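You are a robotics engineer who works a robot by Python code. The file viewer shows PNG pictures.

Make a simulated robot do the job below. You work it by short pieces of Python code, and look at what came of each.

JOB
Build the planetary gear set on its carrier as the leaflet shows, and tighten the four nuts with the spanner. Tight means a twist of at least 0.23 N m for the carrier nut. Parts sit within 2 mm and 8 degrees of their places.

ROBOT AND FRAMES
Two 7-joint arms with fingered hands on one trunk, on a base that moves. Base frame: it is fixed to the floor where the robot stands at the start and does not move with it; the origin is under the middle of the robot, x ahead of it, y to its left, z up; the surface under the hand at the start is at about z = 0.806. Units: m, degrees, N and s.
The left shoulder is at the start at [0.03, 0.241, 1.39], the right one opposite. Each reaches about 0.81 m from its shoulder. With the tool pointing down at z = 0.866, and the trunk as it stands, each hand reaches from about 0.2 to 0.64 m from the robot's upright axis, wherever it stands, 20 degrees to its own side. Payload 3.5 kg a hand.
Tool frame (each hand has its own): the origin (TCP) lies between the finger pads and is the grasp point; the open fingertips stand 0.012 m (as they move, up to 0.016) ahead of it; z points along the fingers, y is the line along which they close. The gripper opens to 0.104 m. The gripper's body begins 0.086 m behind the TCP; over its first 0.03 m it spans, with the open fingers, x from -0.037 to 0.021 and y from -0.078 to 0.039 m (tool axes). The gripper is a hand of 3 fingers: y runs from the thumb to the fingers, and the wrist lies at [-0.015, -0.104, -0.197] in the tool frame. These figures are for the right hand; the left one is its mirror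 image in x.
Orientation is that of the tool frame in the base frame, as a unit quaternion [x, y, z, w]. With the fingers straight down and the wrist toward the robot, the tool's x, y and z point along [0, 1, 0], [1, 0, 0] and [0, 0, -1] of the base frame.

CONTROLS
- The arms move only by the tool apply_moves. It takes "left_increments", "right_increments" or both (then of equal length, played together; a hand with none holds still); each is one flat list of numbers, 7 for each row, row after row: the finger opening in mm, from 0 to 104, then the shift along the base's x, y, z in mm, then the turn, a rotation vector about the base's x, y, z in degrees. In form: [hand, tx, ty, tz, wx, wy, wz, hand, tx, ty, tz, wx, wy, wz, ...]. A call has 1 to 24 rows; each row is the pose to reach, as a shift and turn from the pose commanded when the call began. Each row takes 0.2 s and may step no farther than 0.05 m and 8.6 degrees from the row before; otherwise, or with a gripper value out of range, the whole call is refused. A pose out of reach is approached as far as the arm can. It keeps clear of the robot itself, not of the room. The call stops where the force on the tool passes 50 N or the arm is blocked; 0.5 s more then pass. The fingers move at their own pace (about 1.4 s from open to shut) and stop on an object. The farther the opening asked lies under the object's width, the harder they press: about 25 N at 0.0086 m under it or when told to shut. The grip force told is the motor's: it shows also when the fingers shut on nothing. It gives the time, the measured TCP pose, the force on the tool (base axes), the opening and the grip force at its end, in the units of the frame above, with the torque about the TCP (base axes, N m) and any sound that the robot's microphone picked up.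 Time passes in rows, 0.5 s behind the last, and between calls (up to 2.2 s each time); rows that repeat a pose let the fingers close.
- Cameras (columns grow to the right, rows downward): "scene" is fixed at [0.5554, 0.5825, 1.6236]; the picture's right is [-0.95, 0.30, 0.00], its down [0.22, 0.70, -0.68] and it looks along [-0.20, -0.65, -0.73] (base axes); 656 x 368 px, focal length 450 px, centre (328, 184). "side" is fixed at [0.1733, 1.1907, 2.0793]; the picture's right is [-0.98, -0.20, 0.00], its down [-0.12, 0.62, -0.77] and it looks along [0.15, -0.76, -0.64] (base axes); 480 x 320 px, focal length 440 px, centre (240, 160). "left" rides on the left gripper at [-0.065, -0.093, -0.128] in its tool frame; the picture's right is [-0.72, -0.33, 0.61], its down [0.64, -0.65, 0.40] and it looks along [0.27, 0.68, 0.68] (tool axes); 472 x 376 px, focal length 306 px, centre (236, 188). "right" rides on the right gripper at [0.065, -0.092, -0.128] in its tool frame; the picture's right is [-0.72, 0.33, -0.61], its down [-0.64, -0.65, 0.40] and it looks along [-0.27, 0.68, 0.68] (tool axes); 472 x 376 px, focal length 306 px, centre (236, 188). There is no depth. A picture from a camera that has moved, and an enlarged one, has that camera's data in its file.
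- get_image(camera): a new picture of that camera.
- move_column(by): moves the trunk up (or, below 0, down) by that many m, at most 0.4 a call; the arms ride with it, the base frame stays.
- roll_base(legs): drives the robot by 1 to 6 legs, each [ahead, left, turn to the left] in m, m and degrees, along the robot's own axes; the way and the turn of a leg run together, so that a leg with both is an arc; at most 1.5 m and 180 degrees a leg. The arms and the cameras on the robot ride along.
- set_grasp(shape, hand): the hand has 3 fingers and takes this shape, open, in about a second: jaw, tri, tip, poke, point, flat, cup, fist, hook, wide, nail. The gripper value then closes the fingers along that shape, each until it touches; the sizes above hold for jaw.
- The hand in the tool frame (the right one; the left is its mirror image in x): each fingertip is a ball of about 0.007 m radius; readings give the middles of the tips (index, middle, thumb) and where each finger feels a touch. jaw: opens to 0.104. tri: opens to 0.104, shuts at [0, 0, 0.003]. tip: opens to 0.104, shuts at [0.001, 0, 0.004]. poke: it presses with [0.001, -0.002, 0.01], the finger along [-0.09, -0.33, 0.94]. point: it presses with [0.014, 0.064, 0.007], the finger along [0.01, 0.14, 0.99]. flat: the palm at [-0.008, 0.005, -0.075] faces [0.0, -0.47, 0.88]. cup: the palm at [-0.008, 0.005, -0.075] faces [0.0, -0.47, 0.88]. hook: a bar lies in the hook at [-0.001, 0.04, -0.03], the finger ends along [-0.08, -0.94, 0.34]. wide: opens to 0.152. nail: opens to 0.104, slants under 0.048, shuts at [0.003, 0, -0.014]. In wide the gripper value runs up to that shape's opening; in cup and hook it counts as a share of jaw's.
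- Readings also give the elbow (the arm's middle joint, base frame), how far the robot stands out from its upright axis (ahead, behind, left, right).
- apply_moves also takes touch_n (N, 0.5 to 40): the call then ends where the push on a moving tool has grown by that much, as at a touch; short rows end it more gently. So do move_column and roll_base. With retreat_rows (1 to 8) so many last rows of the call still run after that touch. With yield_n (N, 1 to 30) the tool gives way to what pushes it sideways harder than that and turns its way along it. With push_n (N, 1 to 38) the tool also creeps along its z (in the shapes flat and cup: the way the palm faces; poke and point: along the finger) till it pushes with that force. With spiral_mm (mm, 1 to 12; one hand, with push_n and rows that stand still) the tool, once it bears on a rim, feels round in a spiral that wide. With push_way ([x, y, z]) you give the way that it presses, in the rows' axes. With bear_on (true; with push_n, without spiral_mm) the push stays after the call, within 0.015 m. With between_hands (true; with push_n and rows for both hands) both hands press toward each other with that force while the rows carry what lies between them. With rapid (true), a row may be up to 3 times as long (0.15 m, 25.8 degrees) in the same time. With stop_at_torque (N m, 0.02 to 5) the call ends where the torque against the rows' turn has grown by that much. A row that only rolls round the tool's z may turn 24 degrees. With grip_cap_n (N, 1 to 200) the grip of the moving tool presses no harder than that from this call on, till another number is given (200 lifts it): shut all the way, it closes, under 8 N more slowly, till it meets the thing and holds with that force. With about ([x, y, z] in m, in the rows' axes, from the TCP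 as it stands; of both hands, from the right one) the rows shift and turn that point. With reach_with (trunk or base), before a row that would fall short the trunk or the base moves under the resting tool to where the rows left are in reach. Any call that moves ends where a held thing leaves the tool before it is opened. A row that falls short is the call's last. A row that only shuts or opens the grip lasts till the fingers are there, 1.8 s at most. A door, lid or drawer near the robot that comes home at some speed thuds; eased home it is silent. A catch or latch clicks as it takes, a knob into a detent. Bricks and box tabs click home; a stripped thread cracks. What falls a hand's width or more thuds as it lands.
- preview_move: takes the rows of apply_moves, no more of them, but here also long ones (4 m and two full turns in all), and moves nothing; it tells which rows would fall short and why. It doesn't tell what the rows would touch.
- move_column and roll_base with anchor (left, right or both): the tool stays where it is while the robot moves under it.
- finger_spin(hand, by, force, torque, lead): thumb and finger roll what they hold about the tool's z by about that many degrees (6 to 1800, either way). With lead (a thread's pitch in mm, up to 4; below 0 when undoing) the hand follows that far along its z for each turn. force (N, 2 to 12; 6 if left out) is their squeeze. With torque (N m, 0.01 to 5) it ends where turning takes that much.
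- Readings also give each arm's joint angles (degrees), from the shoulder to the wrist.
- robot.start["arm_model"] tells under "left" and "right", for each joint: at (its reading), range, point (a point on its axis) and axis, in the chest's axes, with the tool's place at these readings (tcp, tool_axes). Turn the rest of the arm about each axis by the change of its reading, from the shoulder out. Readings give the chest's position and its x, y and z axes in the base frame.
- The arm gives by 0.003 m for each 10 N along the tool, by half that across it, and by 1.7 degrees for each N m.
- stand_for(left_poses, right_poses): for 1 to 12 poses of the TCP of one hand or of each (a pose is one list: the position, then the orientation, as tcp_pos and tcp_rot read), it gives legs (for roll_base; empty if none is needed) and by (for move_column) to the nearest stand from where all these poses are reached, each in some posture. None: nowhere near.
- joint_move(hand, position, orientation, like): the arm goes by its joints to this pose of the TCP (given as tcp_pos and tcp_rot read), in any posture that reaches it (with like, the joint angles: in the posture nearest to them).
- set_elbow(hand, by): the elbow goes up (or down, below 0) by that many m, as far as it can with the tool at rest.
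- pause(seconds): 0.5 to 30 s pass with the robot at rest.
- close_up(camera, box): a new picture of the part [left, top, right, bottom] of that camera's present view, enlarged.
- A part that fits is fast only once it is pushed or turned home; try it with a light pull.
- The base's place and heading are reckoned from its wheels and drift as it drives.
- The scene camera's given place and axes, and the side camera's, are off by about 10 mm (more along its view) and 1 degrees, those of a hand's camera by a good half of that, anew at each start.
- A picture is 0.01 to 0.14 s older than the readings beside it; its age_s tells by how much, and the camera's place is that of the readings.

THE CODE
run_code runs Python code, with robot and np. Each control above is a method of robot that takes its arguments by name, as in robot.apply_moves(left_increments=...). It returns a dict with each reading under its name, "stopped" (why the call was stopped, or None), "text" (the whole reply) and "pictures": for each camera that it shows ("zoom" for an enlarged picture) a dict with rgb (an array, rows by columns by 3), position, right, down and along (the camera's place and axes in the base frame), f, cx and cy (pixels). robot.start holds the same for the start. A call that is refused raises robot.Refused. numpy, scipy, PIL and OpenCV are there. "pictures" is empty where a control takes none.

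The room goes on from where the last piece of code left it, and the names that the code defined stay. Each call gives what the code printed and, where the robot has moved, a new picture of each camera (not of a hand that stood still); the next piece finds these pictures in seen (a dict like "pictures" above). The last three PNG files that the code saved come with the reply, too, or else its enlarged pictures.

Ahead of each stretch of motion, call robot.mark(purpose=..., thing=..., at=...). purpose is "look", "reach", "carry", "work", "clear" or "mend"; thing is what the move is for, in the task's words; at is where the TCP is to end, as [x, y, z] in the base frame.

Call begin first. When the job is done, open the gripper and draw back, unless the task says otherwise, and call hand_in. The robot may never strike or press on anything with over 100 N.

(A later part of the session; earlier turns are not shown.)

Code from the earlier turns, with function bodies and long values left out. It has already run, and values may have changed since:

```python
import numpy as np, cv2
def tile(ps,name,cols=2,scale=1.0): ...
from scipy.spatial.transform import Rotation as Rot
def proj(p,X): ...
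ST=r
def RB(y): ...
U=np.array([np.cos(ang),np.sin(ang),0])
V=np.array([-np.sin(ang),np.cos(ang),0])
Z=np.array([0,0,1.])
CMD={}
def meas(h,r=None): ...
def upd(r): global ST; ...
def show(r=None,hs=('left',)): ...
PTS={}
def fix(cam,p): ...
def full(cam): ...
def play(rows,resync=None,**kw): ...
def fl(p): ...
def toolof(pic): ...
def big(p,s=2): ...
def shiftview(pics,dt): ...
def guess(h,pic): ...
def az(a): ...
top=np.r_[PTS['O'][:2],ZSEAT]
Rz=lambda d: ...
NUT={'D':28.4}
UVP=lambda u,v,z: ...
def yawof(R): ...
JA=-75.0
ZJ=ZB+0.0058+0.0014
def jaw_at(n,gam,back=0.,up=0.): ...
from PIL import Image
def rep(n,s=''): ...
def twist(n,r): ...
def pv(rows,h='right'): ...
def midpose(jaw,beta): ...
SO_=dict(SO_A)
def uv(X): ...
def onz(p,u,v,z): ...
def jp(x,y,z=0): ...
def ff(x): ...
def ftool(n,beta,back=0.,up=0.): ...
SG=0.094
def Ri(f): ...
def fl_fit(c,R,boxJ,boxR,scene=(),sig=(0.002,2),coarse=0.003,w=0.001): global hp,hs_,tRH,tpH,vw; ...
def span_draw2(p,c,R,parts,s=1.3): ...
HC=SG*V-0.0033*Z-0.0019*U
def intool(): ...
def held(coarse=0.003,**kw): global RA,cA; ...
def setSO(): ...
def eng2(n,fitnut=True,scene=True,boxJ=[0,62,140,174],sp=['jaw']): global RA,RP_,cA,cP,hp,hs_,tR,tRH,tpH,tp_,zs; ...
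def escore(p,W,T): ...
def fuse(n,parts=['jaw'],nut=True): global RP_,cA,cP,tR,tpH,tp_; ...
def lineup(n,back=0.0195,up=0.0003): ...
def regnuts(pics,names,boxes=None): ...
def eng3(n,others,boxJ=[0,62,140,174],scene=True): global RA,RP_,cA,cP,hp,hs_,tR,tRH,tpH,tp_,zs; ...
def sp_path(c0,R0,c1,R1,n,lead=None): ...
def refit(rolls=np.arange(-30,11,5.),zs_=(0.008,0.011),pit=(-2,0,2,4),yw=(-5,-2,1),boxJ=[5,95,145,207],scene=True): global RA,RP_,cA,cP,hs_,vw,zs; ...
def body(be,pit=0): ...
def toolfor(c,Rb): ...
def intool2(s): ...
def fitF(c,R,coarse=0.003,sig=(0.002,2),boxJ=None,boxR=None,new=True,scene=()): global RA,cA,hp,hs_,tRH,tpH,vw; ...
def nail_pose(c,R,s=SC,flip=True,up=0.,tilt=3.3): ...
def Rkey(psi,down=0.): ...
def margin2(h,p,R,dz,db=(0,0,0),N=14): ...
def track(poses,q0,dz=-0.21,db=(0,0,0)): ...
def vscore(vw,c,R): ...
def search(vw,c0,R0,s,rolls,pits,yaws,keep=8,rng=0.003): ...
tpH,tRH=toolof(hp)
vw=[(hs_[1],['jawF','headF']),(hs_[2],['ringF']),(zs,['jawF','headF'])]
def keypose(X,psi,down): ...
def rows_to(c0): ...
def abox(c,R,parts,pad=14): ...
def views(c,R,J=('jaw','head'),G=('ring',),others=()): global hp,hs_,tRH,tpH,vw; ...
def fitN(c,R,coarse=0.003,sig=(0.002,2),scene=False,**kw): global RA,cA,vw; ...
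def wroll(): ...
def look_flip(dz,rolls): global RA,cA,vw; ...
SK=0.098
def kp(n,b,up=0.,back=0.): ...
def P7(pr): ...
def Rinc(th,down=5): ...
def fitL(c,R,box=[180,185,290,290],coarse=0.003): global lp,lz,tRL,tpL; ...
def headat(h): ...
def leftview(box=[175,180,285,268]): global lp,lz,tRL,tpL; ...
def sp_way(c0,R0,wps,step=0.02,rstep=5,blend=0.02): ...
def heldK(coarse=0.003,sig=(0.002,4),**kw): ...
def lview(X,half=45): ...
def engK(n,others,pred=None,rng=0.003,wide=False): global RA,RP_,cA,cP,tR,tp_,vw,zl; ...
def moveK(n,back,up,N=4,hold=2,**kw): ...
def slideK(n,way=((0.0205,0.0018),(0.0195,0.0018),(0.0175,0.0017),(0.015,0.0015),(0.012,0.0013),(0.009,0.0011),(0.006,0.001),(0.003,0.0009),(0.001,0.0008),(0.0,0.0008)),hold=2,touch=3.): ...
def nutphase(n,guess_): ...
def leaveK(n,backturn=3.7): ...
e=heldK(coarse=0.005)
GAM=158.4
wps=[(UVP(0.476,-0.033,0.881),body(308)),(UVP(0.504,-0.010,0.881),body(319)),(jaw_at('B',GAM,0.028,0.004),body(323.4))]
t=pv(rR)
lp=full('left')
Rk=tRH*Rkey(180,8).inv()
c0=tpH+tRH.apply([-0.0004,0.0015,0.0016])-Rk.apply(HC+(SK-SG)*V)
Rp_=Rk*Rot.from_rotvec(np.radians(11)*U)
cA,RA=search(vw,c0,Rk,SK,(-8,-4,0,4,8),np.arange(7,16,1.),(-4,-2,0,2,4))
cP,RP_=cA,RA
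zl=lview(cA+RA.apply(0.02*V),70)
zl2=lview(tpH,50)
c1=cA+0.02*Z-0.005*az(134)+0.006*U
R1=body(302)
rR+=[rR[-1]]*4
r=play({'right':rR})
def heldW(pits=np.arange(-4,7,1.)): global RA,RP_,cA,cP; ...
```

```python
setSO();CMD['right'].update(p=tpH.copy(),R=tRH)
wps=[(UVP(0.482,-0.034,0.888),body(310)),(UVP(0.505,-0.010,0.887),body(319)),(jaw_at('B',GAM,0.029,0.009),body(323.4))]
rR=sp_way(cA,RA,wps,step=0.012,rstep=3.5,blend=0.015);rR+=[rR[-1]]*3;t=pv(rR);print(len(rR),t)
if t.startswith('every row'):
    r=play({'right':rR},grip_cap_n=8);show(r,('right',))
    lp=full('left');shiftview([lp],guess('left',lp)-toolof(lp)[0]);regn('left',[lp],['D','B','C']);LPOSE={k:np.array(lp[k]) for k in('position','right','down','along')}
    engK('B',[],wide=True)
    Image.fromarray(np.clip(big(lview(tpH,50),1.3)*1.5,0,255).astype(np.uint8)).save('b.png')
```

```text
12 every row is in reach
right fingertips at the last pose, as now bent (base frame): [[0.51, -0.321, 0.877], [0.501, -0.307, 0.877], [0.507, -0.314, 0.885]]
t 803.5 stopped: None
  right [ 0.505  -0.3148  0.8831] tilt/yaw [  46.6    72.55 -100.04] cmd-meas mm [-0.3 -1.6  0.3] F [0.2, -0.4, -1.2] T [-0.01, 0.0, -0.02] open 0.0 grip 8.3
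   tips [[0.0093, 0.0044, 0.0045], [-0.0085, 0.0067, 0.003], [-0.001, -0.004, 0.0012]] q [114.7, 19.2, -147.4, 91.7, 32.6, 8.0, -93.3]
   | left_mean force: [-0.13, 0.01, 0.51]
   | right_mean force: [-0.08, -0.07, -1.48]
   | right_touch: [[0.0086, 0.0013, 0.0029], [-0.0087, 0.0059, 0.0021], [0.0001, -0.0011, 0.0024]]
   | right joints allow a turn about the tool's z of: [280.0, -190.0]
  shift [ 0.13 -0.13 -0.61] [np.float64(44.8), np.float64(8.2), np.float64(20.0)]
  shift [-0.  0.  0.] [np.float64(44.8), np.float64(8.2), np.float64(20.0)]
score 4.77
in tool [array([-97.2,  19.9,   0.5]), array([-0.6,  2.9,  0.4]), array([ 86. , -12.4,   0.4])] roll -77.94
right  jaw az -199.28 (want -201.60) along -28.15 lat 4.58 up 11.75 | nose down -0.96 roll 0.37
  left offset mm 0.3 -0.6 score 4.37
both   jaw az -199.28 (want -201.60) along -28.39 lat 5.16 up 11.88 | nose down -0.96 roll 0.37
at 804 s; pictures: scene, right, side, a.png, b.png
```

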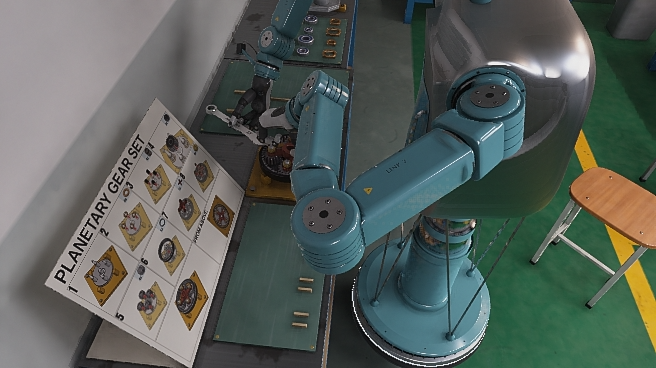

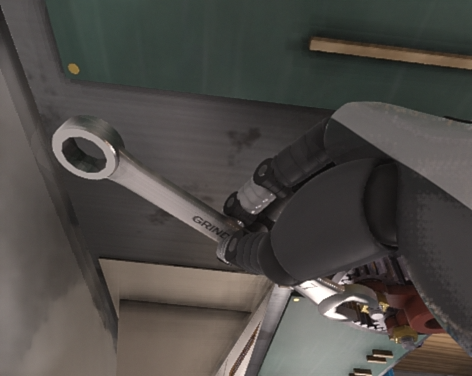

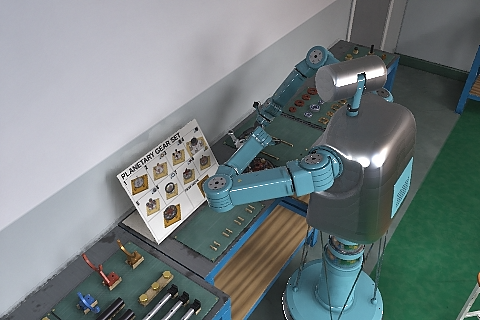

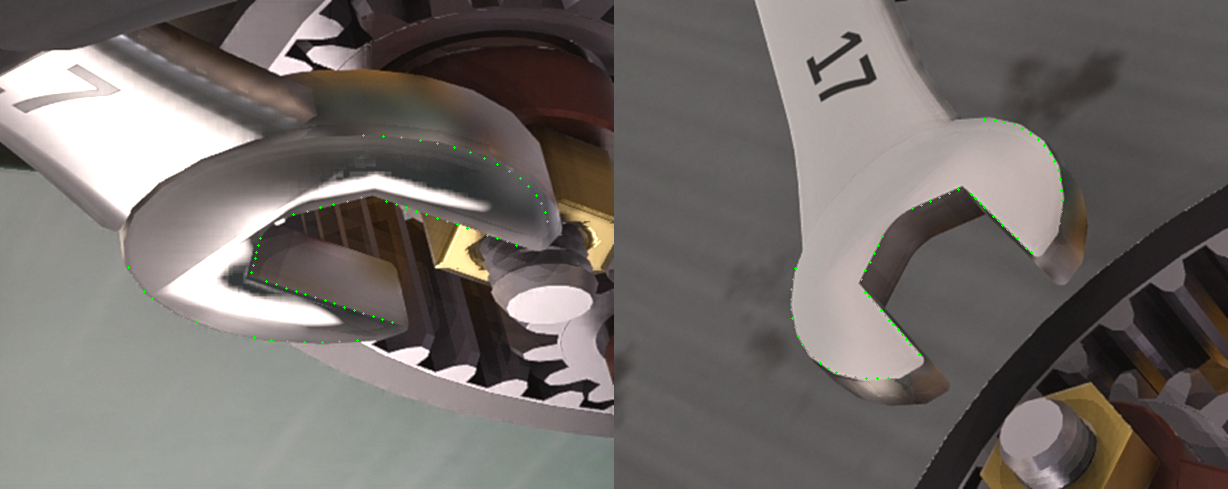

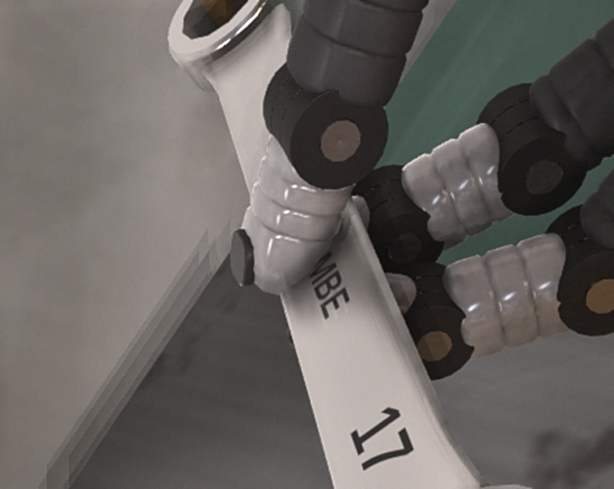

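```python
r=moveK('B',0.0225,0.0022,N=6,hold=3)
engK('B',[],wide=True)
```

```text
t 805.7 stopped: None
  right [ 0.5003 -0.3111  0.8747] tilt/yaw [  48.32   71.8  -100.53] cmd-meas mm [-0.4 -0.3  0.8] F [-0.5, -0.2, -1.5] T [-0.01, 0.03, -0.01] open 0.0 grip 7.7
   tips [[0.0078, 0.0041, 0.0035], [-0.0081, 0.0084, 0.0043], [-0.0007, -0.0027, 0.0024]] q [112.6, 20.8, -144.4, 94.3, 32.2, 2.0, -94.3]
   | left_mean force: [-0.09, -0.1, -0.12]
   | right_mean force: [-0.04, -0.11, -1.27]
   | right_touch: [[0.0077, 0.0028, 0.0026], [-0.0092, 0.0064, 0.0033], [-0.001, -0.0001, 0.0033]]
   | right joints allow a turn about the tool's z of: [280.0, -180.0]
score 5.38
in tool [array([-96.3,  27.2,   2.8]), array([-1.2,  3.6,  0.6]), array([ 84.2, -17.5,  -1.4])] roll -73.5
right  jaw az -201.51 (want -201.60) along -21.98 lat -0.44 up -6.43 | nose down 5.04 roll 3.23
  left offset mm -0.15 -0.6 score 4.14
both   jaw az -201.51 (want -201.60) along -22.40 lat -0.15 up -6.09 | nose down 5.04 roll 3.23
at 806 s; pictures: scene, right, side, a.png
```

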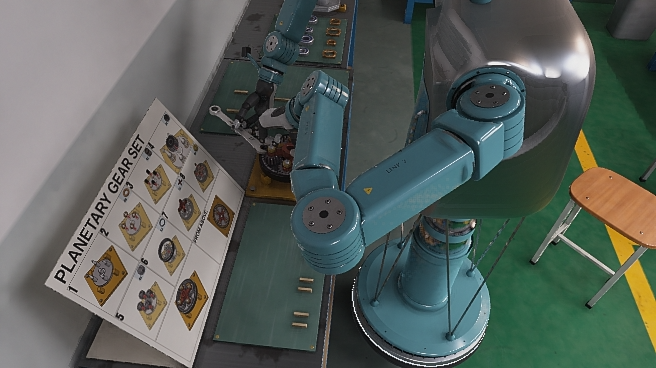

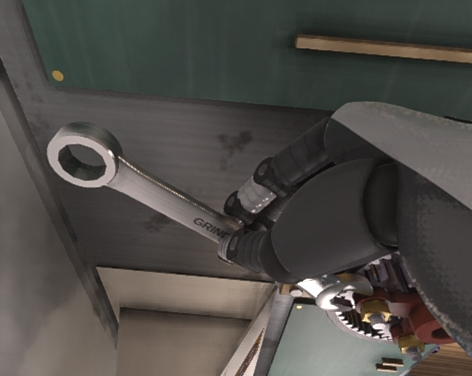

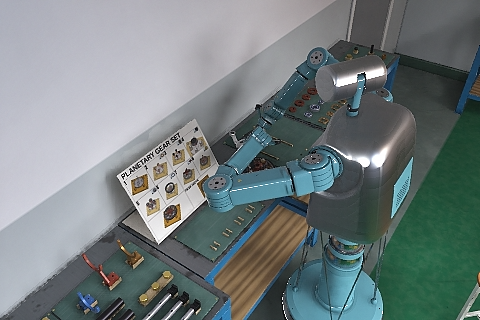

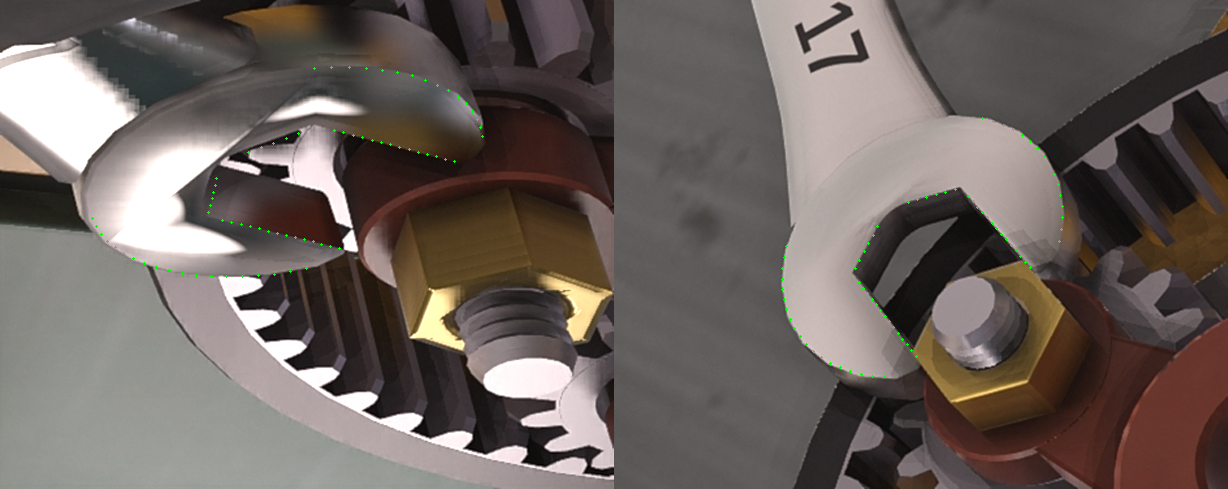

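```python
def err(n):
    g=GAM;d=cP-np.r_[PTS[n][:2],ZJ];nz=RP_.apply(Z);ga=((yawof(RP_)+JA-GAM)+180)%360-180
    return dict(along=d@az(g)*1e3,lat=d@az(g+90)*1e3,up=d[2]*1e3,yaw=ga,nose=np.degrees(nz@az(g)),roll=np.degrees(nz@az(g+90)))
r=moveK('B',0.024,0.003,N=5,hold=3,grip_cap_n=10)
engK('B',[],wide=True);e=err('B');print(e)
if abs(e['up']-2.5)<2.5 and abs(e['lat'])<2.5 and abs(e['nose'])<2.5 and abs(e['roll'])<2.5:
    r=slideK('B',way=((0.0225,0.0024),(0.020,0.0024),(0.017,0.0022),(0.014,0.0019),(0.011,0.0016),(0.008,0.0013),(0.005,0.001),(0.0025,0.0008),(0.0012,0.0008)))
    engK('B',[],wide=True)
```

```text
t 807.4 stopped: None
  right [ 0.5029 -0.3127  0.876 ] tilt/yaw [  30.65   70.67 -117.48] cmd-meas mm [-1.4 -0.   1.4] F [0.3, 0.0, -0.9] T [0.0, -0.05, -0.02] open 0.0 grip 10.6
   tips [[0.0089, 0.0038, 0.0035], [-0.0089, 0.0077, 0.0038], [-0.0007, -0.0027, 0.0024]] q [115.5, 17.6, -146.9, 91.2, 2.1, 9.1, -57.5]
   | left_mean force: [0.42, -0.13, 0.08]
   | right_mean force: [0.21, -0.04, -1.18]
   | right_touch: [[0.0074, 0.0019, 0.0034], [-0.0087, 0.0067, 0.0041], [-0.0007, -0.0018, 0.0027]]
   | right joints allow a turn about the tool's z of: [270.0, 0.0]
score 5.02
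in tool [array([-96.5,  26.7,   0.6]), array([-1.4,  3. ,  1. ]), array([ 83.9, -18.3,   1.3])] roll -74.54
right  jaw az -200.30 (want -201.60) along -23.38 lat 1.37 up 2.87 | nose down -0.15 roll -1.02
  left offset mm -0.15 -0.6 score 4.35
both   jaw az -200.30 (want -201.60) along -23.81 lat 1.66 up 3.20 | nose down -0.15 roll -1.02
{'along': np.float64(-23.842580027070493), 'lat': np.float64(1.122283600916707), 'up': np.float64(3.1988776976588085), 'yaw': np.float64(1.2972498137648927), 'nose': np.float64(-0.13073259975198573), 'roll': np.float64(-1.0252418232484766)}
t 809.8 stopped: None
  right [ 0.4841 -0.2963  0.8744] tilt/yaw [  31.28   71.87 -117.94] cmd-meas mm [ 0.3 -0.6  0.4] F [-0.3, -0.6, -1.5] T [-0.04, 0.0, -0.01] open 0.0 grip 10.7
   tips [[0.0076, 0.0037, 0.0039], [-0.0075, 0.0076, 0.0041], [-0.0007, -0.0027, 0.0024]] q [115.4, 19.2, -145.9, 97.6, 2.0, 2.6, -57.5]
   | left_mean force: [-0.09, -0.28, -0.36]
   | right_mean force: [0.1, -0.13, -0.91]
   | right_touch: [[0.0079, 0.0031, 0.003], [-0.0079, 0.0056, 0.0024], [0.0002, -0.001, 0.0022]]
   | right joints allow a turn about the tool's z of: [270.0, 0.0]
score 5.45
in tool [array([-96.5,  24.5,   2.2]), array([-1.2,  1.8, -1.1]), array([ 84.4, -18.7,  -4. ])] roll -73.35
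right  jaw az -203.77 (want -201.60) along -1.34 lat -1.34 up 2.85 | nose down 0.04 roll 1.15
  left offset mm 0.9 -1.35 score 3.94
both   jaw az -203.77 (want -201.60) along -1.88 lat 0.07 up 3.10 | nose down 0.04 roll 1.15
at 810 s; pictures: scene, right, side, a.png
```

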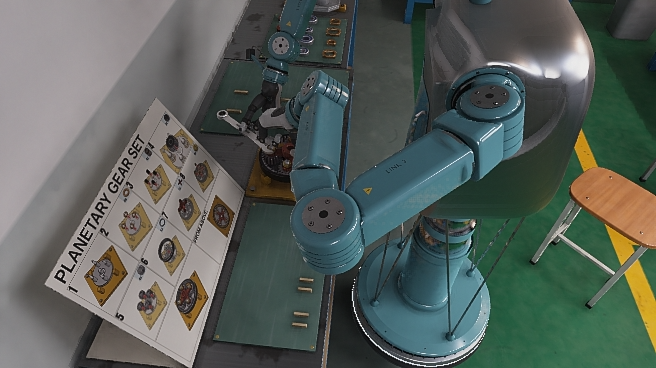

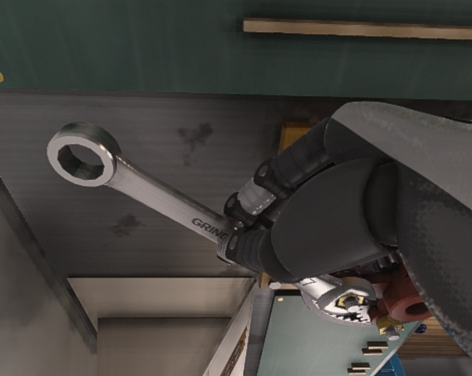

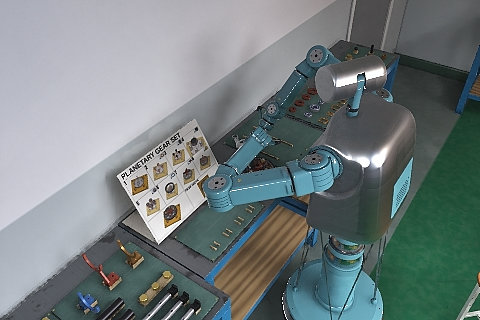

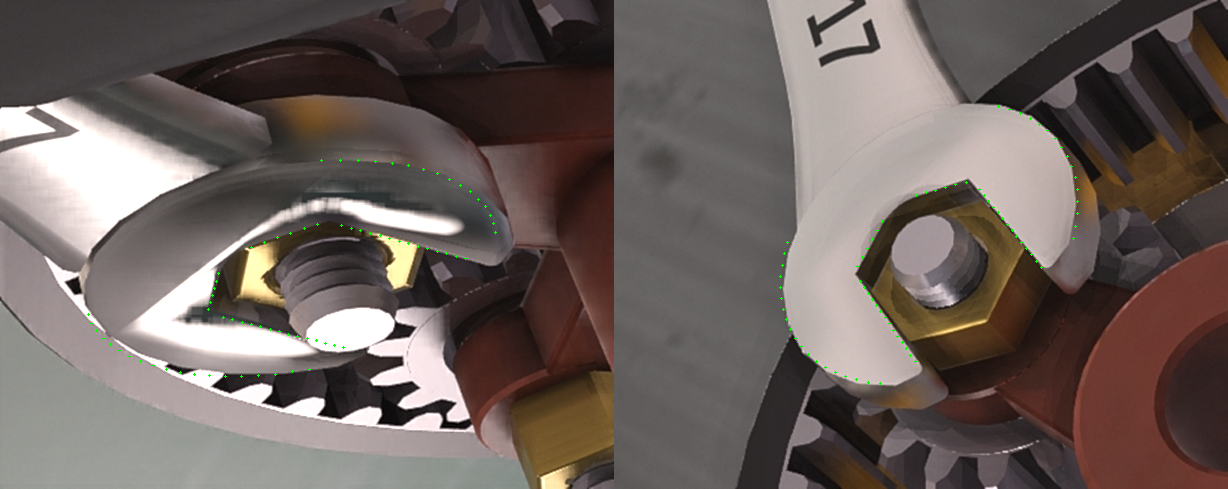

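```python
def turnK(n,beta,deg,rate=1.5,rho=0.,pre=0,shift=np.zeros(3),hold=3,touch=4.):
    p0,R0=CMD['right']['p'].copy(),CMD['right']['R'];c=PTS[n].copy();c[2]=p0[2];N=int(np.ceil(abs(deg)/rate));rows=[]
    for i in range(1-pre,N+1):
        k=(i+pre)/(N+pre);Q=Rz(deg*max(i,0)/N);rr=rho*min(1,0.35*min(1,(i+pre)/max(pre,1))+0.65*k) if pre else rho*k
        rows.append((c+Q.apply(p0-c+shift*min(1,(i+pre)/3)),Q*Rot.from_rotvec(az(beta-90)*np.radians(rr))*R0,0))
    t=pv(rows)
    if not t.startswith('every'): print(t);return None
    robot.mark(purpose='work',thing='carrier nut '+n+' with the spanner',at=fl(rows[-1][0]))
    r=play({'right':rows+[rows[-1]]*hold},touch_n=touch);show(r,('right',));twist(n,r);return r
r=turnK('B',323.4,-30,rate=1.6,rho=8,pre=2,shift=0.0008*az(158.4)-0.0005*Z)
pm,Rm=meas('right');Rb=body(323.4-29.5);engK('B',[],pred=(jaw_at('B',GAM)+[0,0,0.001],Rb),wide=True)
```

```text
t 814.8 stopped: None
  right [ 0.4338 -0.3098  0.8746] tilt/yaw [  47.81   66.26 -132.59] cmd-meas mm [ 0.1 -0.3 -0.3] F [2.0, -0.6, -0.6] T [-0.02, 0.0, -0.01] open 0.0 grip 10.0
   tips [[0.0087, 0.0041, 0.0043], [-0.0084, 0.0069, 0.0041], [0.0002, -0.0035, 0.0029]] q [103.2, 26.2, -127.4, 118.3, 29.3, -51.7, -74.6]
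   | left_mean force: [0.05, 0.14, 0.21]
   | right_mean force: [2.1, 0.19, -1.31]
   | right_touch: [[0.0091, 0.0032, 0.0035], [-0.0075, 0.005, 0.0034], [-0.0004, -0.0003, 0.0027]]
   | right joints allow a turn about the tool's z of: [210.0, -110.0]
twist about nut 0.200 N m (Tz -0.01) | F tangential 2.10 radial -0.18 vertical 0.14 | lever 0.0998
score 6.03
in tool [array([-98. ,  14. ,  -2.8]), array([-0.8,  2.9,  2.4]), array([86.6, -7. ,  7.1])] roll -73.0
right  jaw az -230.97 (want -201.60) along -0.55 lat -0.13 up 0.17 | nose down 0.13 roll 1.18
  left offset mm 0.3 -0.6 score 3.56
both   jaw az -230.97 (want -201.60) along -0.93 lat 0.35 up 0.49 | nose down 0.13 roll 1.18
at 815 s; pictures: scene, right, side, a.png
```

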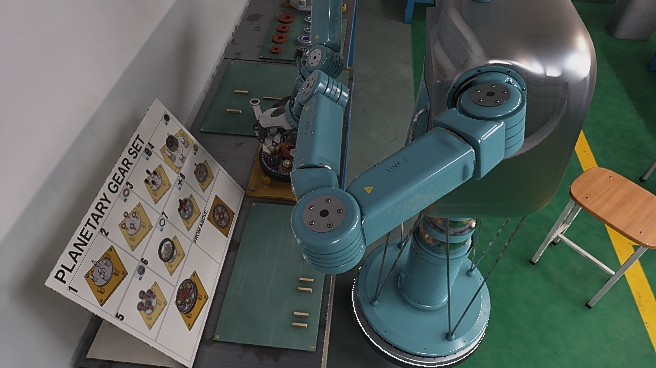

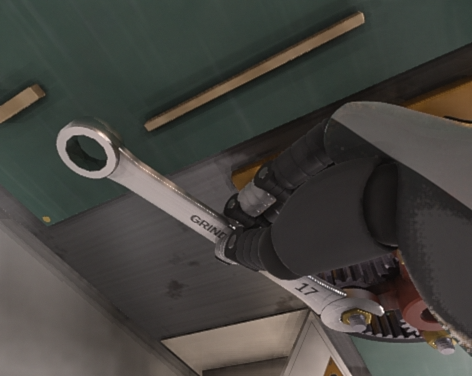

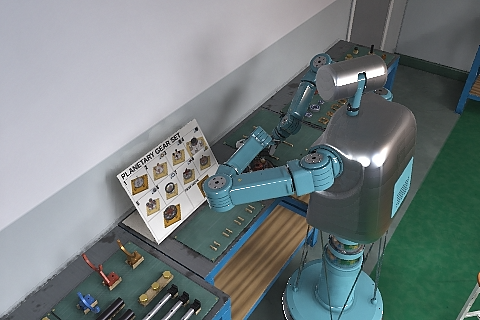

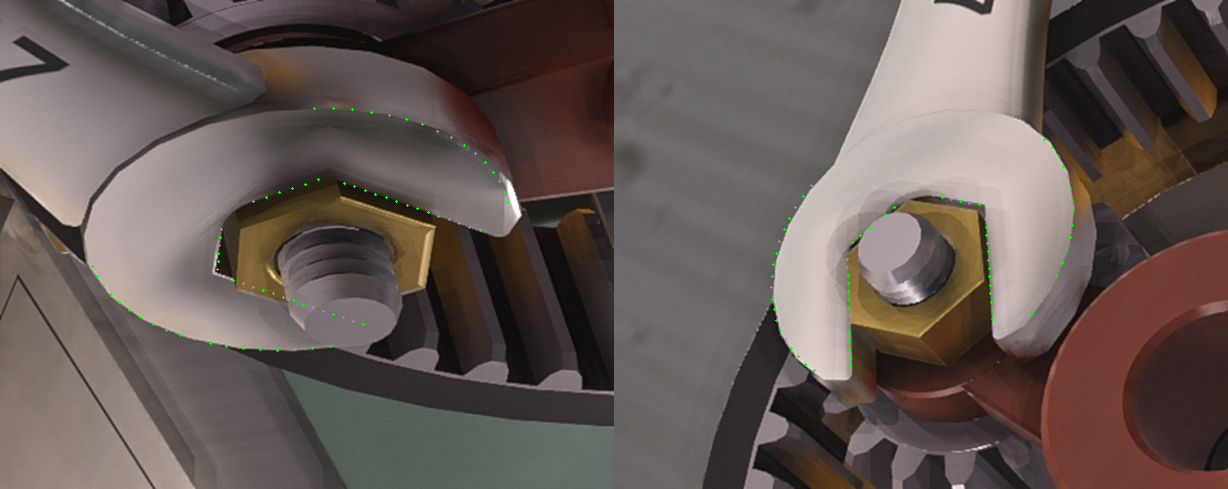

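```python
def clear_(p,R):
    out=[]
    for nm,x,rad in(('tip',(-0.009,0.006,0.003),0.007),('DIP',(-0.010,0.024,-0.007),0.0105),('PIP',(-0.011,0.038,-0.032),0.0115),('prox',(-0.011,0.035,-0.052),0.01),('MCP',(-0.012,0.03,-0.072),0.012),('palm',(-0.028,0.03,-0.09),0.002),('palm2',(-0.028,0.0,-0.08),0.002)):
        X=p+R.apply(x);out.append((nm,round((np.linalg.norm((X-top)[:2])-rad-0.078)*1e3,1),round(X[2],3)))
    return out
p0,R0=tpH,tRH;c=np.r_[PTS['B'][:2],p0[2]]
for d in(0,-12,-17,-20): Q=Rz(d);print(d,clear_(c+Q.apply(p0-c),Q*R0))
Image.fromarray(np.clip(big(lview(tpH-0.02*U-0.02*Z,70),1.6)*1.5,0,255).astype(np.uint8)).save('b.png')
```

```text
0 [('tip', np.float64(31.8), np.float64(0.869)), ('DIP', np.float64(20.3), np.float64(0.855)), ('PIP', np.float64(11.3), np.float64(0.848)), ('prox', np.float64(13.4), np.float64(0.856)), ('MCP', np.float64(14.5), np.float64(0.867)), ('palm', np.float64(16.1), np.float64(0.873)), ('palm2', np.float64(12.0), np.float64(0.899))]
-12 [('tip', np.float64(24.8), np.float64(0.869)), ('DIP', np.float64(12.6), np.float64(0.855)), ('PIP', np.float64(2.5), np.float64(0.848)), ('prox', np.float64(4.2), np.float64(0.856)), ('MCP', np.float64(5.1), np.float64(0.867)), ('palm', np.float64(7.0), np.float64(0.873)), ('palm2', np.float64(2.6), np.float64(0.899))]
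-17 [('tip', np.float64(21.6), np.float64(0.869)), ('DIP', np.float64(9.2), np.float64(0.855)), ('PIP', np.float64(-1.4), np.float64(0.848)), ('prox', np.float64(0.2), np.float64(0.856)), ('MCP', np.float64(1.2), np.float64(0.867)), ('palm', np.float64(3.4), np.float64(0.873)), ('palm2', np.float64(-1.3), np.float64(0.899))]
-20 [('tip', np.float64(19.6), np.float64(0.869)), ('DIP', np.float64(7.0), np.float64(0.855)), ('PIP', np.float64(-3.7), np.float64(0.848)), ('prox', np.float64(-2.1), np.float64(0.856)), ('MCP', np.float64(-1.1), np.float64(0.867)), ('palm', np.float64(1.4), np.float64(0.873)), ('palm2', np.float64(-3.5), np.float64(0.899))]
at 815 s; pictures: b.png
```

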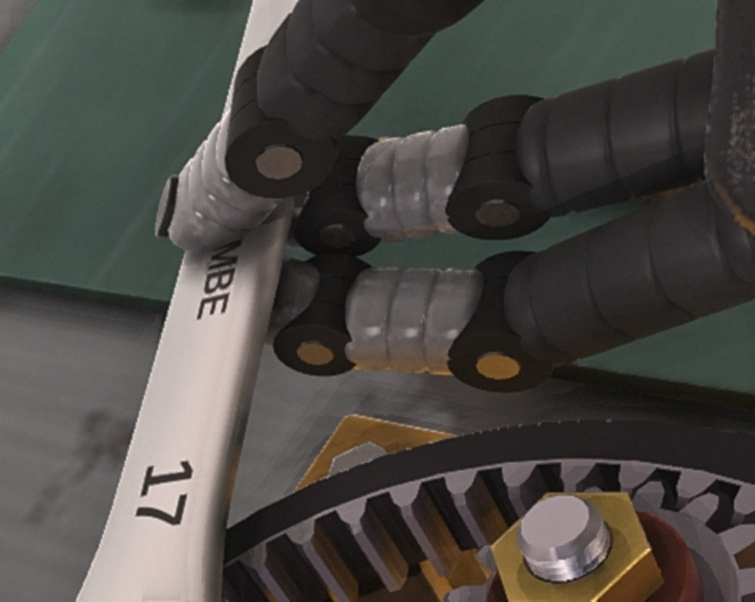

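```python
r=turnK('B',293.4,-17,rate=1.45,rho=6,shift=0.0007*az(129),hold=5)
engK('B',[],pred=(jaw_at('B',GAM)+[0,0,0.001],body(323.4-46)),wide=True);print(clear_(tpH,tRH))
Image.fromarray(np.clip(big(lview(tpH-0.02*U-0.02*Z,70),1.6)*1.5,0,255).astype(np.uint8)).save('b.png')
```

```text
t 818.6 stopped: None
  right [ 0.4049 -0.3056  0.8742] tilt/yaw [  56.74   61.67 -141.63] cmd-meas mm [-0.3  0.4  0.1] F [2.5, -1.1, -1.0] T [-0.01, -0.03, -0.01] open 0.0 grip 10.7
   tips [[0.0087, 0.0041, 0.0043], [-0.0087, 0.0061, 0.0036], [0.0004, -0.004, 0.0038]] q [99.0, 16.8, -123.2, 120.0, 34.9, -76.6, -61.0]
   | left_mean force: [-0.07, 0.24, 0.07]
   | right_mean force: [2.99, -1.49, -1.08]
   | right_touch: [[0.0074, 0.0029, 0.0036], [-0.0087, 0.0037, 0.0038], [-0.0007, -0.0023, 0.0034]]
   | right joints allow a turn about the tool's z of: [270.0, -90.0]
twist about nut 0.318 N m (Tz -0.01) | F tangential 3.29 radial 0.58 vertical 0.37 | lever 0.0998
score 6.4
in tool [array([-98.5,   4.4,  -5.6]), array([-0.9,  2.3,  2.3]), array([86.8,  0.4,  9.5])] roll -73.1
right  jaw az -247.86 (want -261.60) along -1.10 lat -0.02 up -0.19 | nose down 0.55 roll 1.05
  left offset mm 0.15 -0.0 score 3.57
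both   jaw az -247.86 (want -261.60) along -1.12 lat 0.11 up -0.21 | nose down 0.55 roll 1.05
[('tip', np.float64(22.5), np.float64(0.868)), ('DIP', np.float64(11.5), np.float64(0.853)), ('PIP', np.float64(1.8), np.float64(0.846)), ('prox', np.float64(2.4), np.float64(0.854)), ('MCP', np.float64(2.3), np.float64(0.864)), ('palm', np.float64(3.8), np.float64(0.869)), ('palm2', np.float64(-3.3), np.float64(0.895))]
at 819 s; pictures: scene, right, side, a.png, b.png
```

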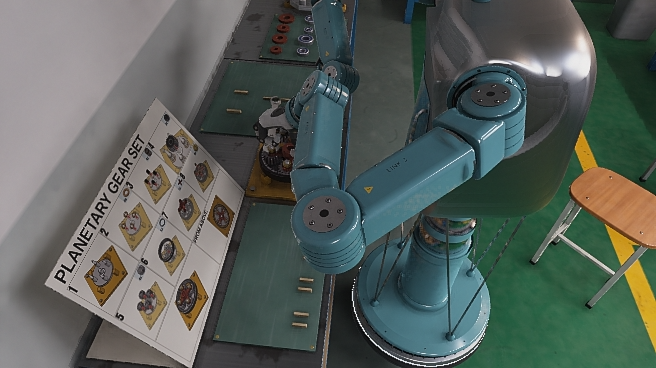

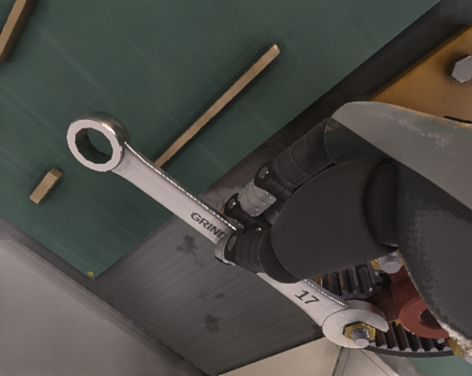

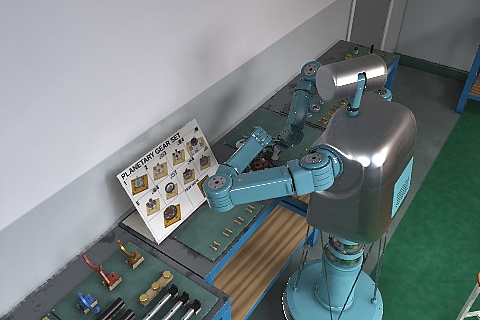

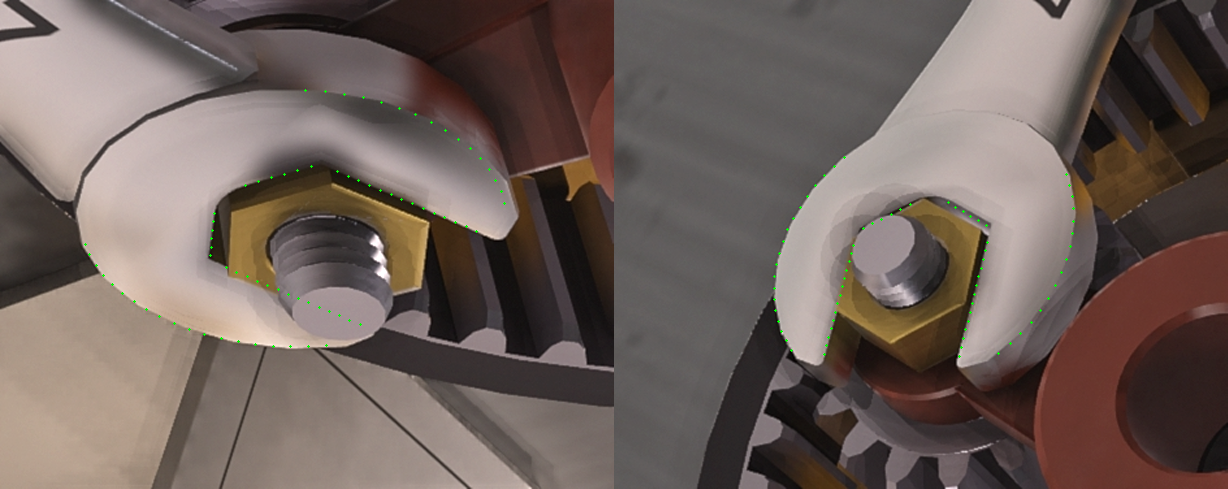

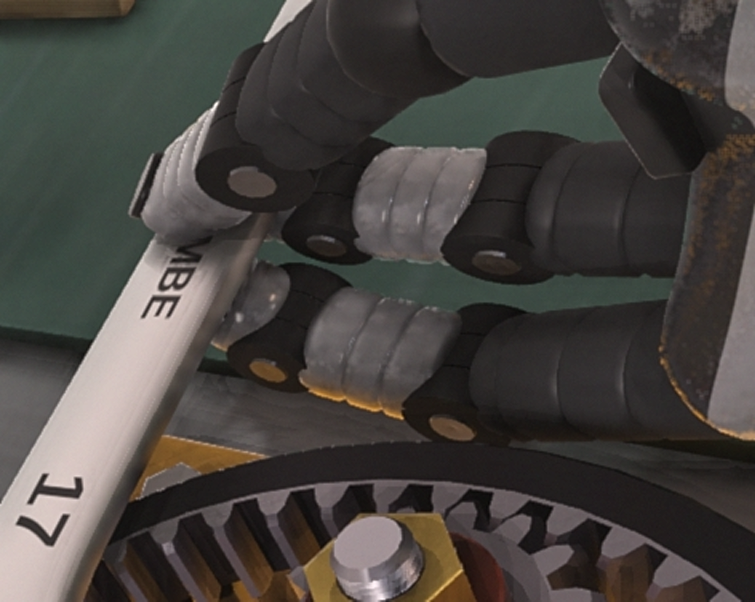

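```python
NUT['B']=24.4
def leaveK2(n,beta,backturn=3.7,rho=9.,lift=0.022):
    g=yawof(RP_)+JA+2.4;p0,R0=CMD['right']['p'].copy(),CMD['right']['R'];c=PTS[n].copy();c[2]=p0[2];rows=[]
    for f in(0.5,1,1):
        Q=Rz(backturn*f);rows.append((c+Q.apply(p0-c),Q*R0,0))
    p1,R1,_=rows[-1]
    for b,u,k in((0.003,0,0),(0.007,0,0.1),(0.012,0.001,0.3),(0.017,0.003,0.55),(0.021,0.008,0.8),(0.023,0.016,1),(0.024,lift,1),(0.024,lift,1),(0.024,lift,1)):
        rows.append((p1-b*az(g)+u*Z,Rot.from_rotvec(az(beta-90)*np.radians(-rho*k))*R1,0))
    t=pv(rows);print(t[:200])
    robot.mark(purpose='clear',thing='spanner off carrier nut '+n,at=fl(rows[-1][0]))
    r=play({'right':rows},touch_n=8);show(r,('right',));return r
r=leaveK2('B',280,lift=0.026)
heldW(np.arange(2,15,1.));rep('B');setSO();GAM=110.1
S=[toolfor(jaw_at('C',b-165,k,u),body(b)) for b,k,u in((275.1,0.027,0.02),(275.1,0.027,0),(275.1,0,0),(260,0,0),(245,0,0),(236,0,0),(228,0,0),(231,0.024,0.02))]
print(robot.stand_for(right_poses=[P7(x) for x in S])['text']);print(pv([x+(0,) for x in S]))
```

```text
every row is in reach
right fingertips at the last pose, as now bent (base frame): [[0.411, -0.338, 0.893], [0.416, -0.322, 0.894], [0.415, -0.332, 0.903]]
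t 821.6 stopped: None
  right [ 0.4111 -0.3304  0.8996] tilt/yaw [  42.78   68.69 -150.55] cmd-meas mm [ 0.  -0.4  0.7] F [-0.1, 0.5, -2.4] T [0.01, 0.02, 0.0] open 0.0 grip 10.2
   tips [[0.0074, 0.0031, 0.0039], [-0.0103, 0.0082, 0.0036], [-0.0019, -0.0027, 0.0037]] q [103.4, 29.5, -122.9, 125.0, 31.9, -63.2, -65.1]
   | left_mean force: [0.32, -0.24, -0.02]
   | right_mean force: [0.29, -0.01, -1.35]
   | right_touch: [[0.0069, 0.0019, 0.003], [-0.0103, 0.0055, 0.0046], [-0.0021, -0.0008, 0.0025]]
   | right joints allow a turn about the tool's z of: [150.0, -100.0]
score 4.35
in tool [array([-97. ,  28.3,   2.1]), array([-2.3,  2.9,  2. ]), array([ 82.7, -19.9,   1.9])] roll -75.98
 jaw az -245.02 (want -245.60) along -22.89 lat -0.34 up 15.35 | nose down 5.31 roll -2.88
legs: [[-0.075, 0.0, 0.0]]
by: 0.0
right hand would fall short: row 4, 5, 6, 7, 8 (row 4: the arm would meet the robot's body; short by 0.018 m and 11.0 degrees; the last pose is in reach with the trunk moved by 0.15 m; with reach_with the robot looks for a place from which the rows are in reach)
right fingertips at the last pose, as now bent (base frame): [[0.239, -0.241, 0.888], [0.255, -0.233, 0.888], [0.246, -0.239, 0.896]]
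at 822 s; pictures: scene, right, side, a.png
```

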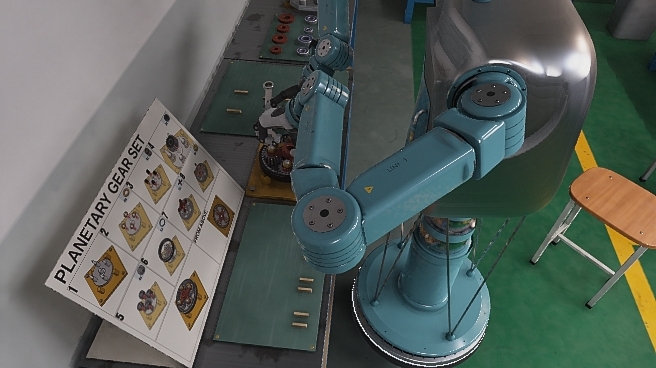

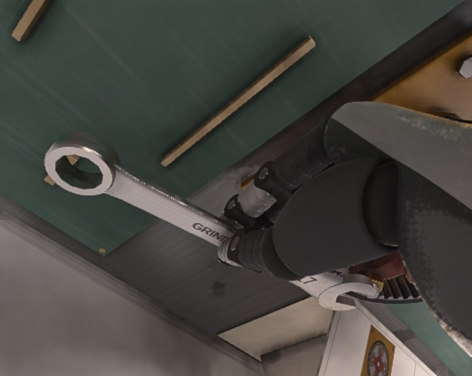

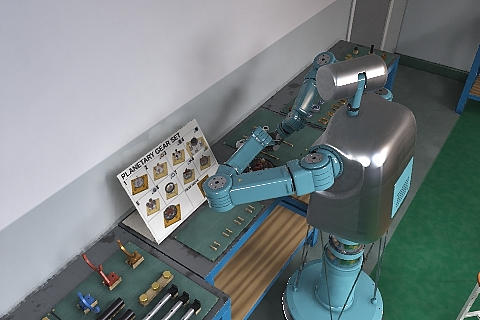

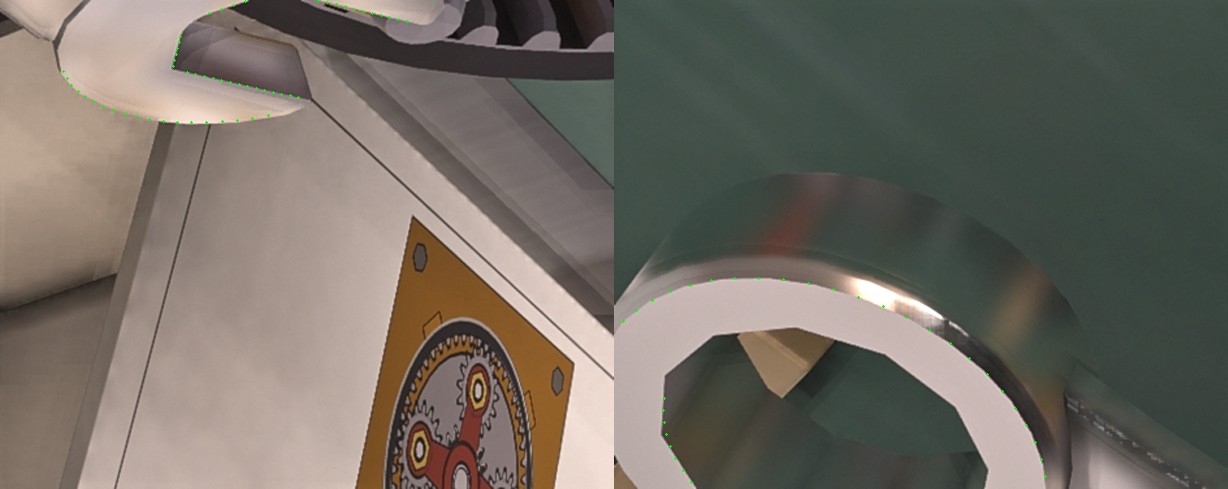

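```python
q=fix('left',dict(lp,**LPOSE))
for dz in(0,0.07,0.14):
    print(dz,[proj(q,PTS[n]-dz*Z)[0].round() for n in 'CDBA'],proj(q,jaw_at('C',110,0.04)-dz*Z)[0].round())
views(cA,RA);cA,RA=search(vw,cA,RA,SK,(-3,0,3),(-1,0,1),(-1,0,1));intool2(SK);cP,RP_=cA,RA;setSO();rep('B')
tile([span_draw2(z,cA,RA,pp,1.3) for z,pp in vw],'a.png',cols=2)
def unroll(pr,b,rho): return pr[0],Rot.from_rotvec(az(b-90)*np.radians(rho))*pr[1]
S=[unroll(toolfor(jaw_at('C',b-165,k,u),body(b)),b,rho) for b,k,u,rho in((275.1,0.027,0.02,0),(275.1,0.027,0,0),(275.1,0,0,0),(260,0,0,3),(245,0,0,6),(236,0,0,6),(228,0,0,6),(231,0.024,0.02,0))]
for dz in(-0.21,-0.11,-0.06):
    print(dz)
    for o in track(S,ST['right_joint angles'],dz=dz): print('  ',o)
```

```text
0 [array([426., 213.]), array([396., 131.]), array([312., 166.]), array([323., 240.])] [439. 158.]
0.07 [array([447., 249.]), array([419., 177.]), array([345., 201.]), array([359., 266.])] [456. 202.]
0.14 [array([460., 273.]), array([435., 209.]), array([370., 226.]), array([385., 285.])] [467. 232.]
score 6.37
in tool [array([-97. ,  28.2,   2. ]), array([-2.3,  3. ,  2.1]), array([ 82.7, -19.7,   2.2])] roll -76.0
 jaw az -244.93 (want -245.60) along -22.87 lat -0.25 up 15.38 | nose down 5.21 roll -2.88
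-0.21
   (np.float64(0.0), 1, [69, 38, -100, 143, 14, -89, -71], [0.29, -0.4, 1.05], [0.24, -0.13, 1.04])
   (np.float64(0.0), 4, [56, 40, -91, 140, 8, -88, -80], [0.26, -0.41, 1.01], [0.24, -0.13, 1.02])
   (np.float64(0.0), 5, [51, 33, -88, 139, 5, -94, -83], [0.25, -0.38, 0.98], [0.23, -0.1, 1.02])
   (np.float64(0.0), 2, [32, 19, -77, 135, -12, -113, -90], [0.2, -0.31, 0.91], [0.2, -0.05, 1.02])
   (np.float64(0.0), 13, [-7, -10, -54, 127, -55, -99, -121], [0.01, -0.16, 0.89], [0.19, 0.0, 1.02])
   (np.float64(0.0), 7, [-9, -16, -55, 121, -64, -100, -114], [0.0, -0.13, 0.9], [0.19, 0.03, 1.02])
   (np.float64(0.0), 2, [-9, -21, -56, 115, -69, -103, -107], [0.01, -0.11, 0.91], [0.2, 0.06, 1.02])
   (np.float64(0.0), 7, [-14, -16, -57, 128, -67, -98, -111], [-0.02, -0.13, 0.91], [0.17, 0.02, 1.04])
-0.11
   (np.float64(0.0), 19, [47, 39, -94, 125, 0, -74, -78], [0.22, -0.41, 1.09], [0.24, -0.13, 1.04])
   (np.float64(0.0), 23, [35, 38, -84, 121, -4, -71, -87], [0.18, -0.4, 1.06], [0.24, -0.13, 1.02])
   (np.float64(0.0), 24, [30, 32, -79, 120, -6, -74, -91], [0.17, -0.38, 1.04], [0.23, -0.1, 1.02])
   (np.float64(0.0), 26, [14, 19, -68, 118, -22, -88, -94], [0.11, -0.31, 0.99], [0.2, -0.05, 1.02])
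   (np.float64(0.0), 23, [-2, 0, -55, 110, -43, -90, -101], [0.03, -0.22, 0.98], [0.19, 0.0, 1.02])
   (np.float64(0.0), 16, [-5, -7, -53, 105, -51, -92, -96], [0.02, -0.18, 0.98], [0.19, 0.03, 1.02])
   (np.float64(0.0), 11, [-5, -12, -53, 99, -55, -96, -89], [0.02, -0.15, 0.99], [0.2, 0.06, 1.02])
   (np.float64(0.0), 17, [-11, -6, -52, 113, -55, -91, -93], [-0.01, -0.18, 0.99], [0.17, 0.02, 1.04])
-0.06
   (np.float64(0.0), 30, [41, 36, -93, 114, -5, -66, -78], [0.2, -0.4, 1.12], [0.24, -0.13, 1.04])
   (np.float64(0.0), 34, [30, 35, -83, 110, -8, -62, -86], [0.16, -0.39, 1.1], [0.24, -0.13, 1.02])
   (np.float64(0.0), 35, [25, 30, -79, 109, -10, -65, -90], [0.15, -0.37, 1.08], [0.23, -0.1, 1.02])
   (np.float64(0.0), 36, [14, 19, -70, 107, -22, -79, -88], [0.1, -0.31, 1.04], [0.2, -0.05, 1.02])
   (np.float64(0.0), 27, [2, 4, -59, 99, -38, -86, -90], [0.05, -0.24, 1.03], [0.19, 0.0, 1.02])
   (np.float64(0.0), 19, [-2, -4, -55, 94, -46, -88, -86], [0.03, -0.2, 1.03], [0.19, 0.03, 1.02])
   (np.float64(0.0), 14, [-1, -9, -55, 89, -49, -92, -79], [0.04, -0.17, 1.03], [0.2, 0.06, 1.02])
   (np.float64(0.0), 20, [-8, -3, -53, 103, -50, -87, -84], [0.0, -0.2, 1.03], [0.17, 0.02, 1.04])
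at 822 s; pictures: a.png
```

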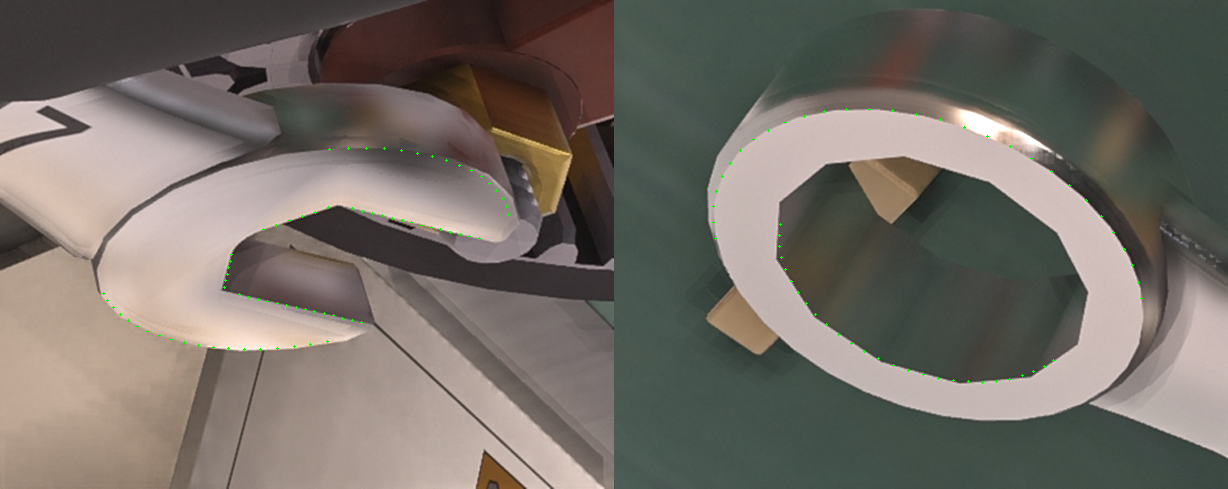

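```python
robot.mark(purpose='carry',thing='spanner onto carrier nut C',at=fl(toolfor(jaw_at('C',GAM),body(275.1))[0]))
r=upd(robot.move_column(by=0.14,anchor='both'))
for h in('left','right'): CMD[h].update(p=meas(h)[0],R=meas(h)[1])
show(r,('right','left'));print(ST['text'].split('trunk travel')[1])
heldW(np.arange(-3,4,1.));setSO();CMD['right'].update(p=tpH.copy(),R=tRH);print(uv(cA))
wps=[(UVP(0.470,-0.012,0.903),body(278)),(UVP(0.41,-0.012,0.903),body(276)),(jaw_at('C',GAM,0.029,0.016),body(275.1)),(jaw_at('C',GAM,0.0265,0.006),body(275.1))]
rR=sp_way(cA,RA,wps,step=0.014,rstep=3,blend=0.012);rR+=[rR[-1]]*3;print(len(rR),pv(rR))
S=[unroll(toolfor(jaw_at('C',b-165,k,u),body(b)),b,rho) for b,k,u,rho in((275.1,0.027,0.02,0),(275.1,0.027,0,0),(275.1,0,0,0),(260,0,0,3),(245,0,0,6),(236,0,0,6),(228,0,0,6),(231,0.024,0.02,0))]
print(pv([x+(0,) for x in S]))
for p,R,_ in rR: print(uv(p+R.apply(SO_['o'])),end=' ')
```

```text
t 824.3 stopped: None
  right [ 0.4104 -0.3309  0.898 ] tilt/yaw [  42.78   68.69 -150.55] cmd-meas mm [0. 0. 0.] F [-0.5, 0.1, -0.9] T [-0.03, -0.02, -0.02] open 0.0 grip 10.2
   tips [[0.0099, 0.0044, 0.0041], [-0.0076, 0.0068, 0.0033], [-0.0006, -0.0034, 0.002]] q [80.9, 21.7, -128.9, 99.8, 16.3, -50.8, -59.6]
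  left [ 0.4309 -0.1223  0.9435] tilt/yaw [ -0.69  -1.77 -21.42] cmd-meas mm [0. 0. 0.] F [0.3, -1.2, -0.2] T [0.02, -0.02, 0.02] open 0.0542 grip 0.1
   tips [[-0.0004, 0.0344, -0.0096], [0.0094, -0.0043, -0.047], [0.0, -0.0351, -0.0113]] q [64.2, 41.1, -92.3, 115.8, 24.6, -62.2, 68.2]
   | right_touch: [[0.0089, 0.0016, 0.0028], [-0.0093, 0.0059, 0.0044], [0.001, -0.0025, 0.0024]]
 left (down, up): [-0.415, 0.339]
robot x, y, heading: [-0.0093, -0.0385, -23.9]
stands out: [0.518, 0.24, 0.478, 0.403]
chest position: [0.0114, -0.0466, 1.3188]
chest axes: [[0.9123, -0.4057, -0.0557], [0.4064, 0.9137, 0.0], [0.0509, -0.0227, 0.9984]]
score 0.4
in tool [array([-95.5,   1.7,  -7.6]), array([ -2. , -27.5,  -5.6]), array([ 82. , -53.7,  -3.7])] roll -75.56
[ 0.481  -0.0038  0.8811]
14 every row is in reach
right fingertips at the last pose, as now bent (base frame): [[0.322, -0.295, 0.88], [0.328, -0.279, 0.882], [0.325, -0.29, 0.89]]
every row is in reach
right fingertips at the last pose, as now bent (base frame): [[0.248, -0.238, 0.894], [0.264, -0.231, 0.896], [0.254, -0.236, 0.904]]
[ 0.4792 -0.0051  0.8846] [ 0.4756 -0.0078  0.8918] [ 0.4705 -0.0105  0.8989] [ 0.4585 -0.012   0.903 ] [ 0.4452 -0.012   0.903 ] [ 0.4319 -0.012   0.903 ] [ 0.4186 -0.0119  0.9029] [ 0.406  -0.0099  0.8996] [ 0.3963 -0.0055  0.8917] [ 0.3935 -0.0031  0.8841] [ 0.3932 -0.0024  0.8809] [ 0.3932 -0.0024  0.8809] [ 0.3932 -0.0024  0.8809] [ 0.3932 -0.0024  0.8809]
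at 824 s; pictures: scene, side, a.png
```

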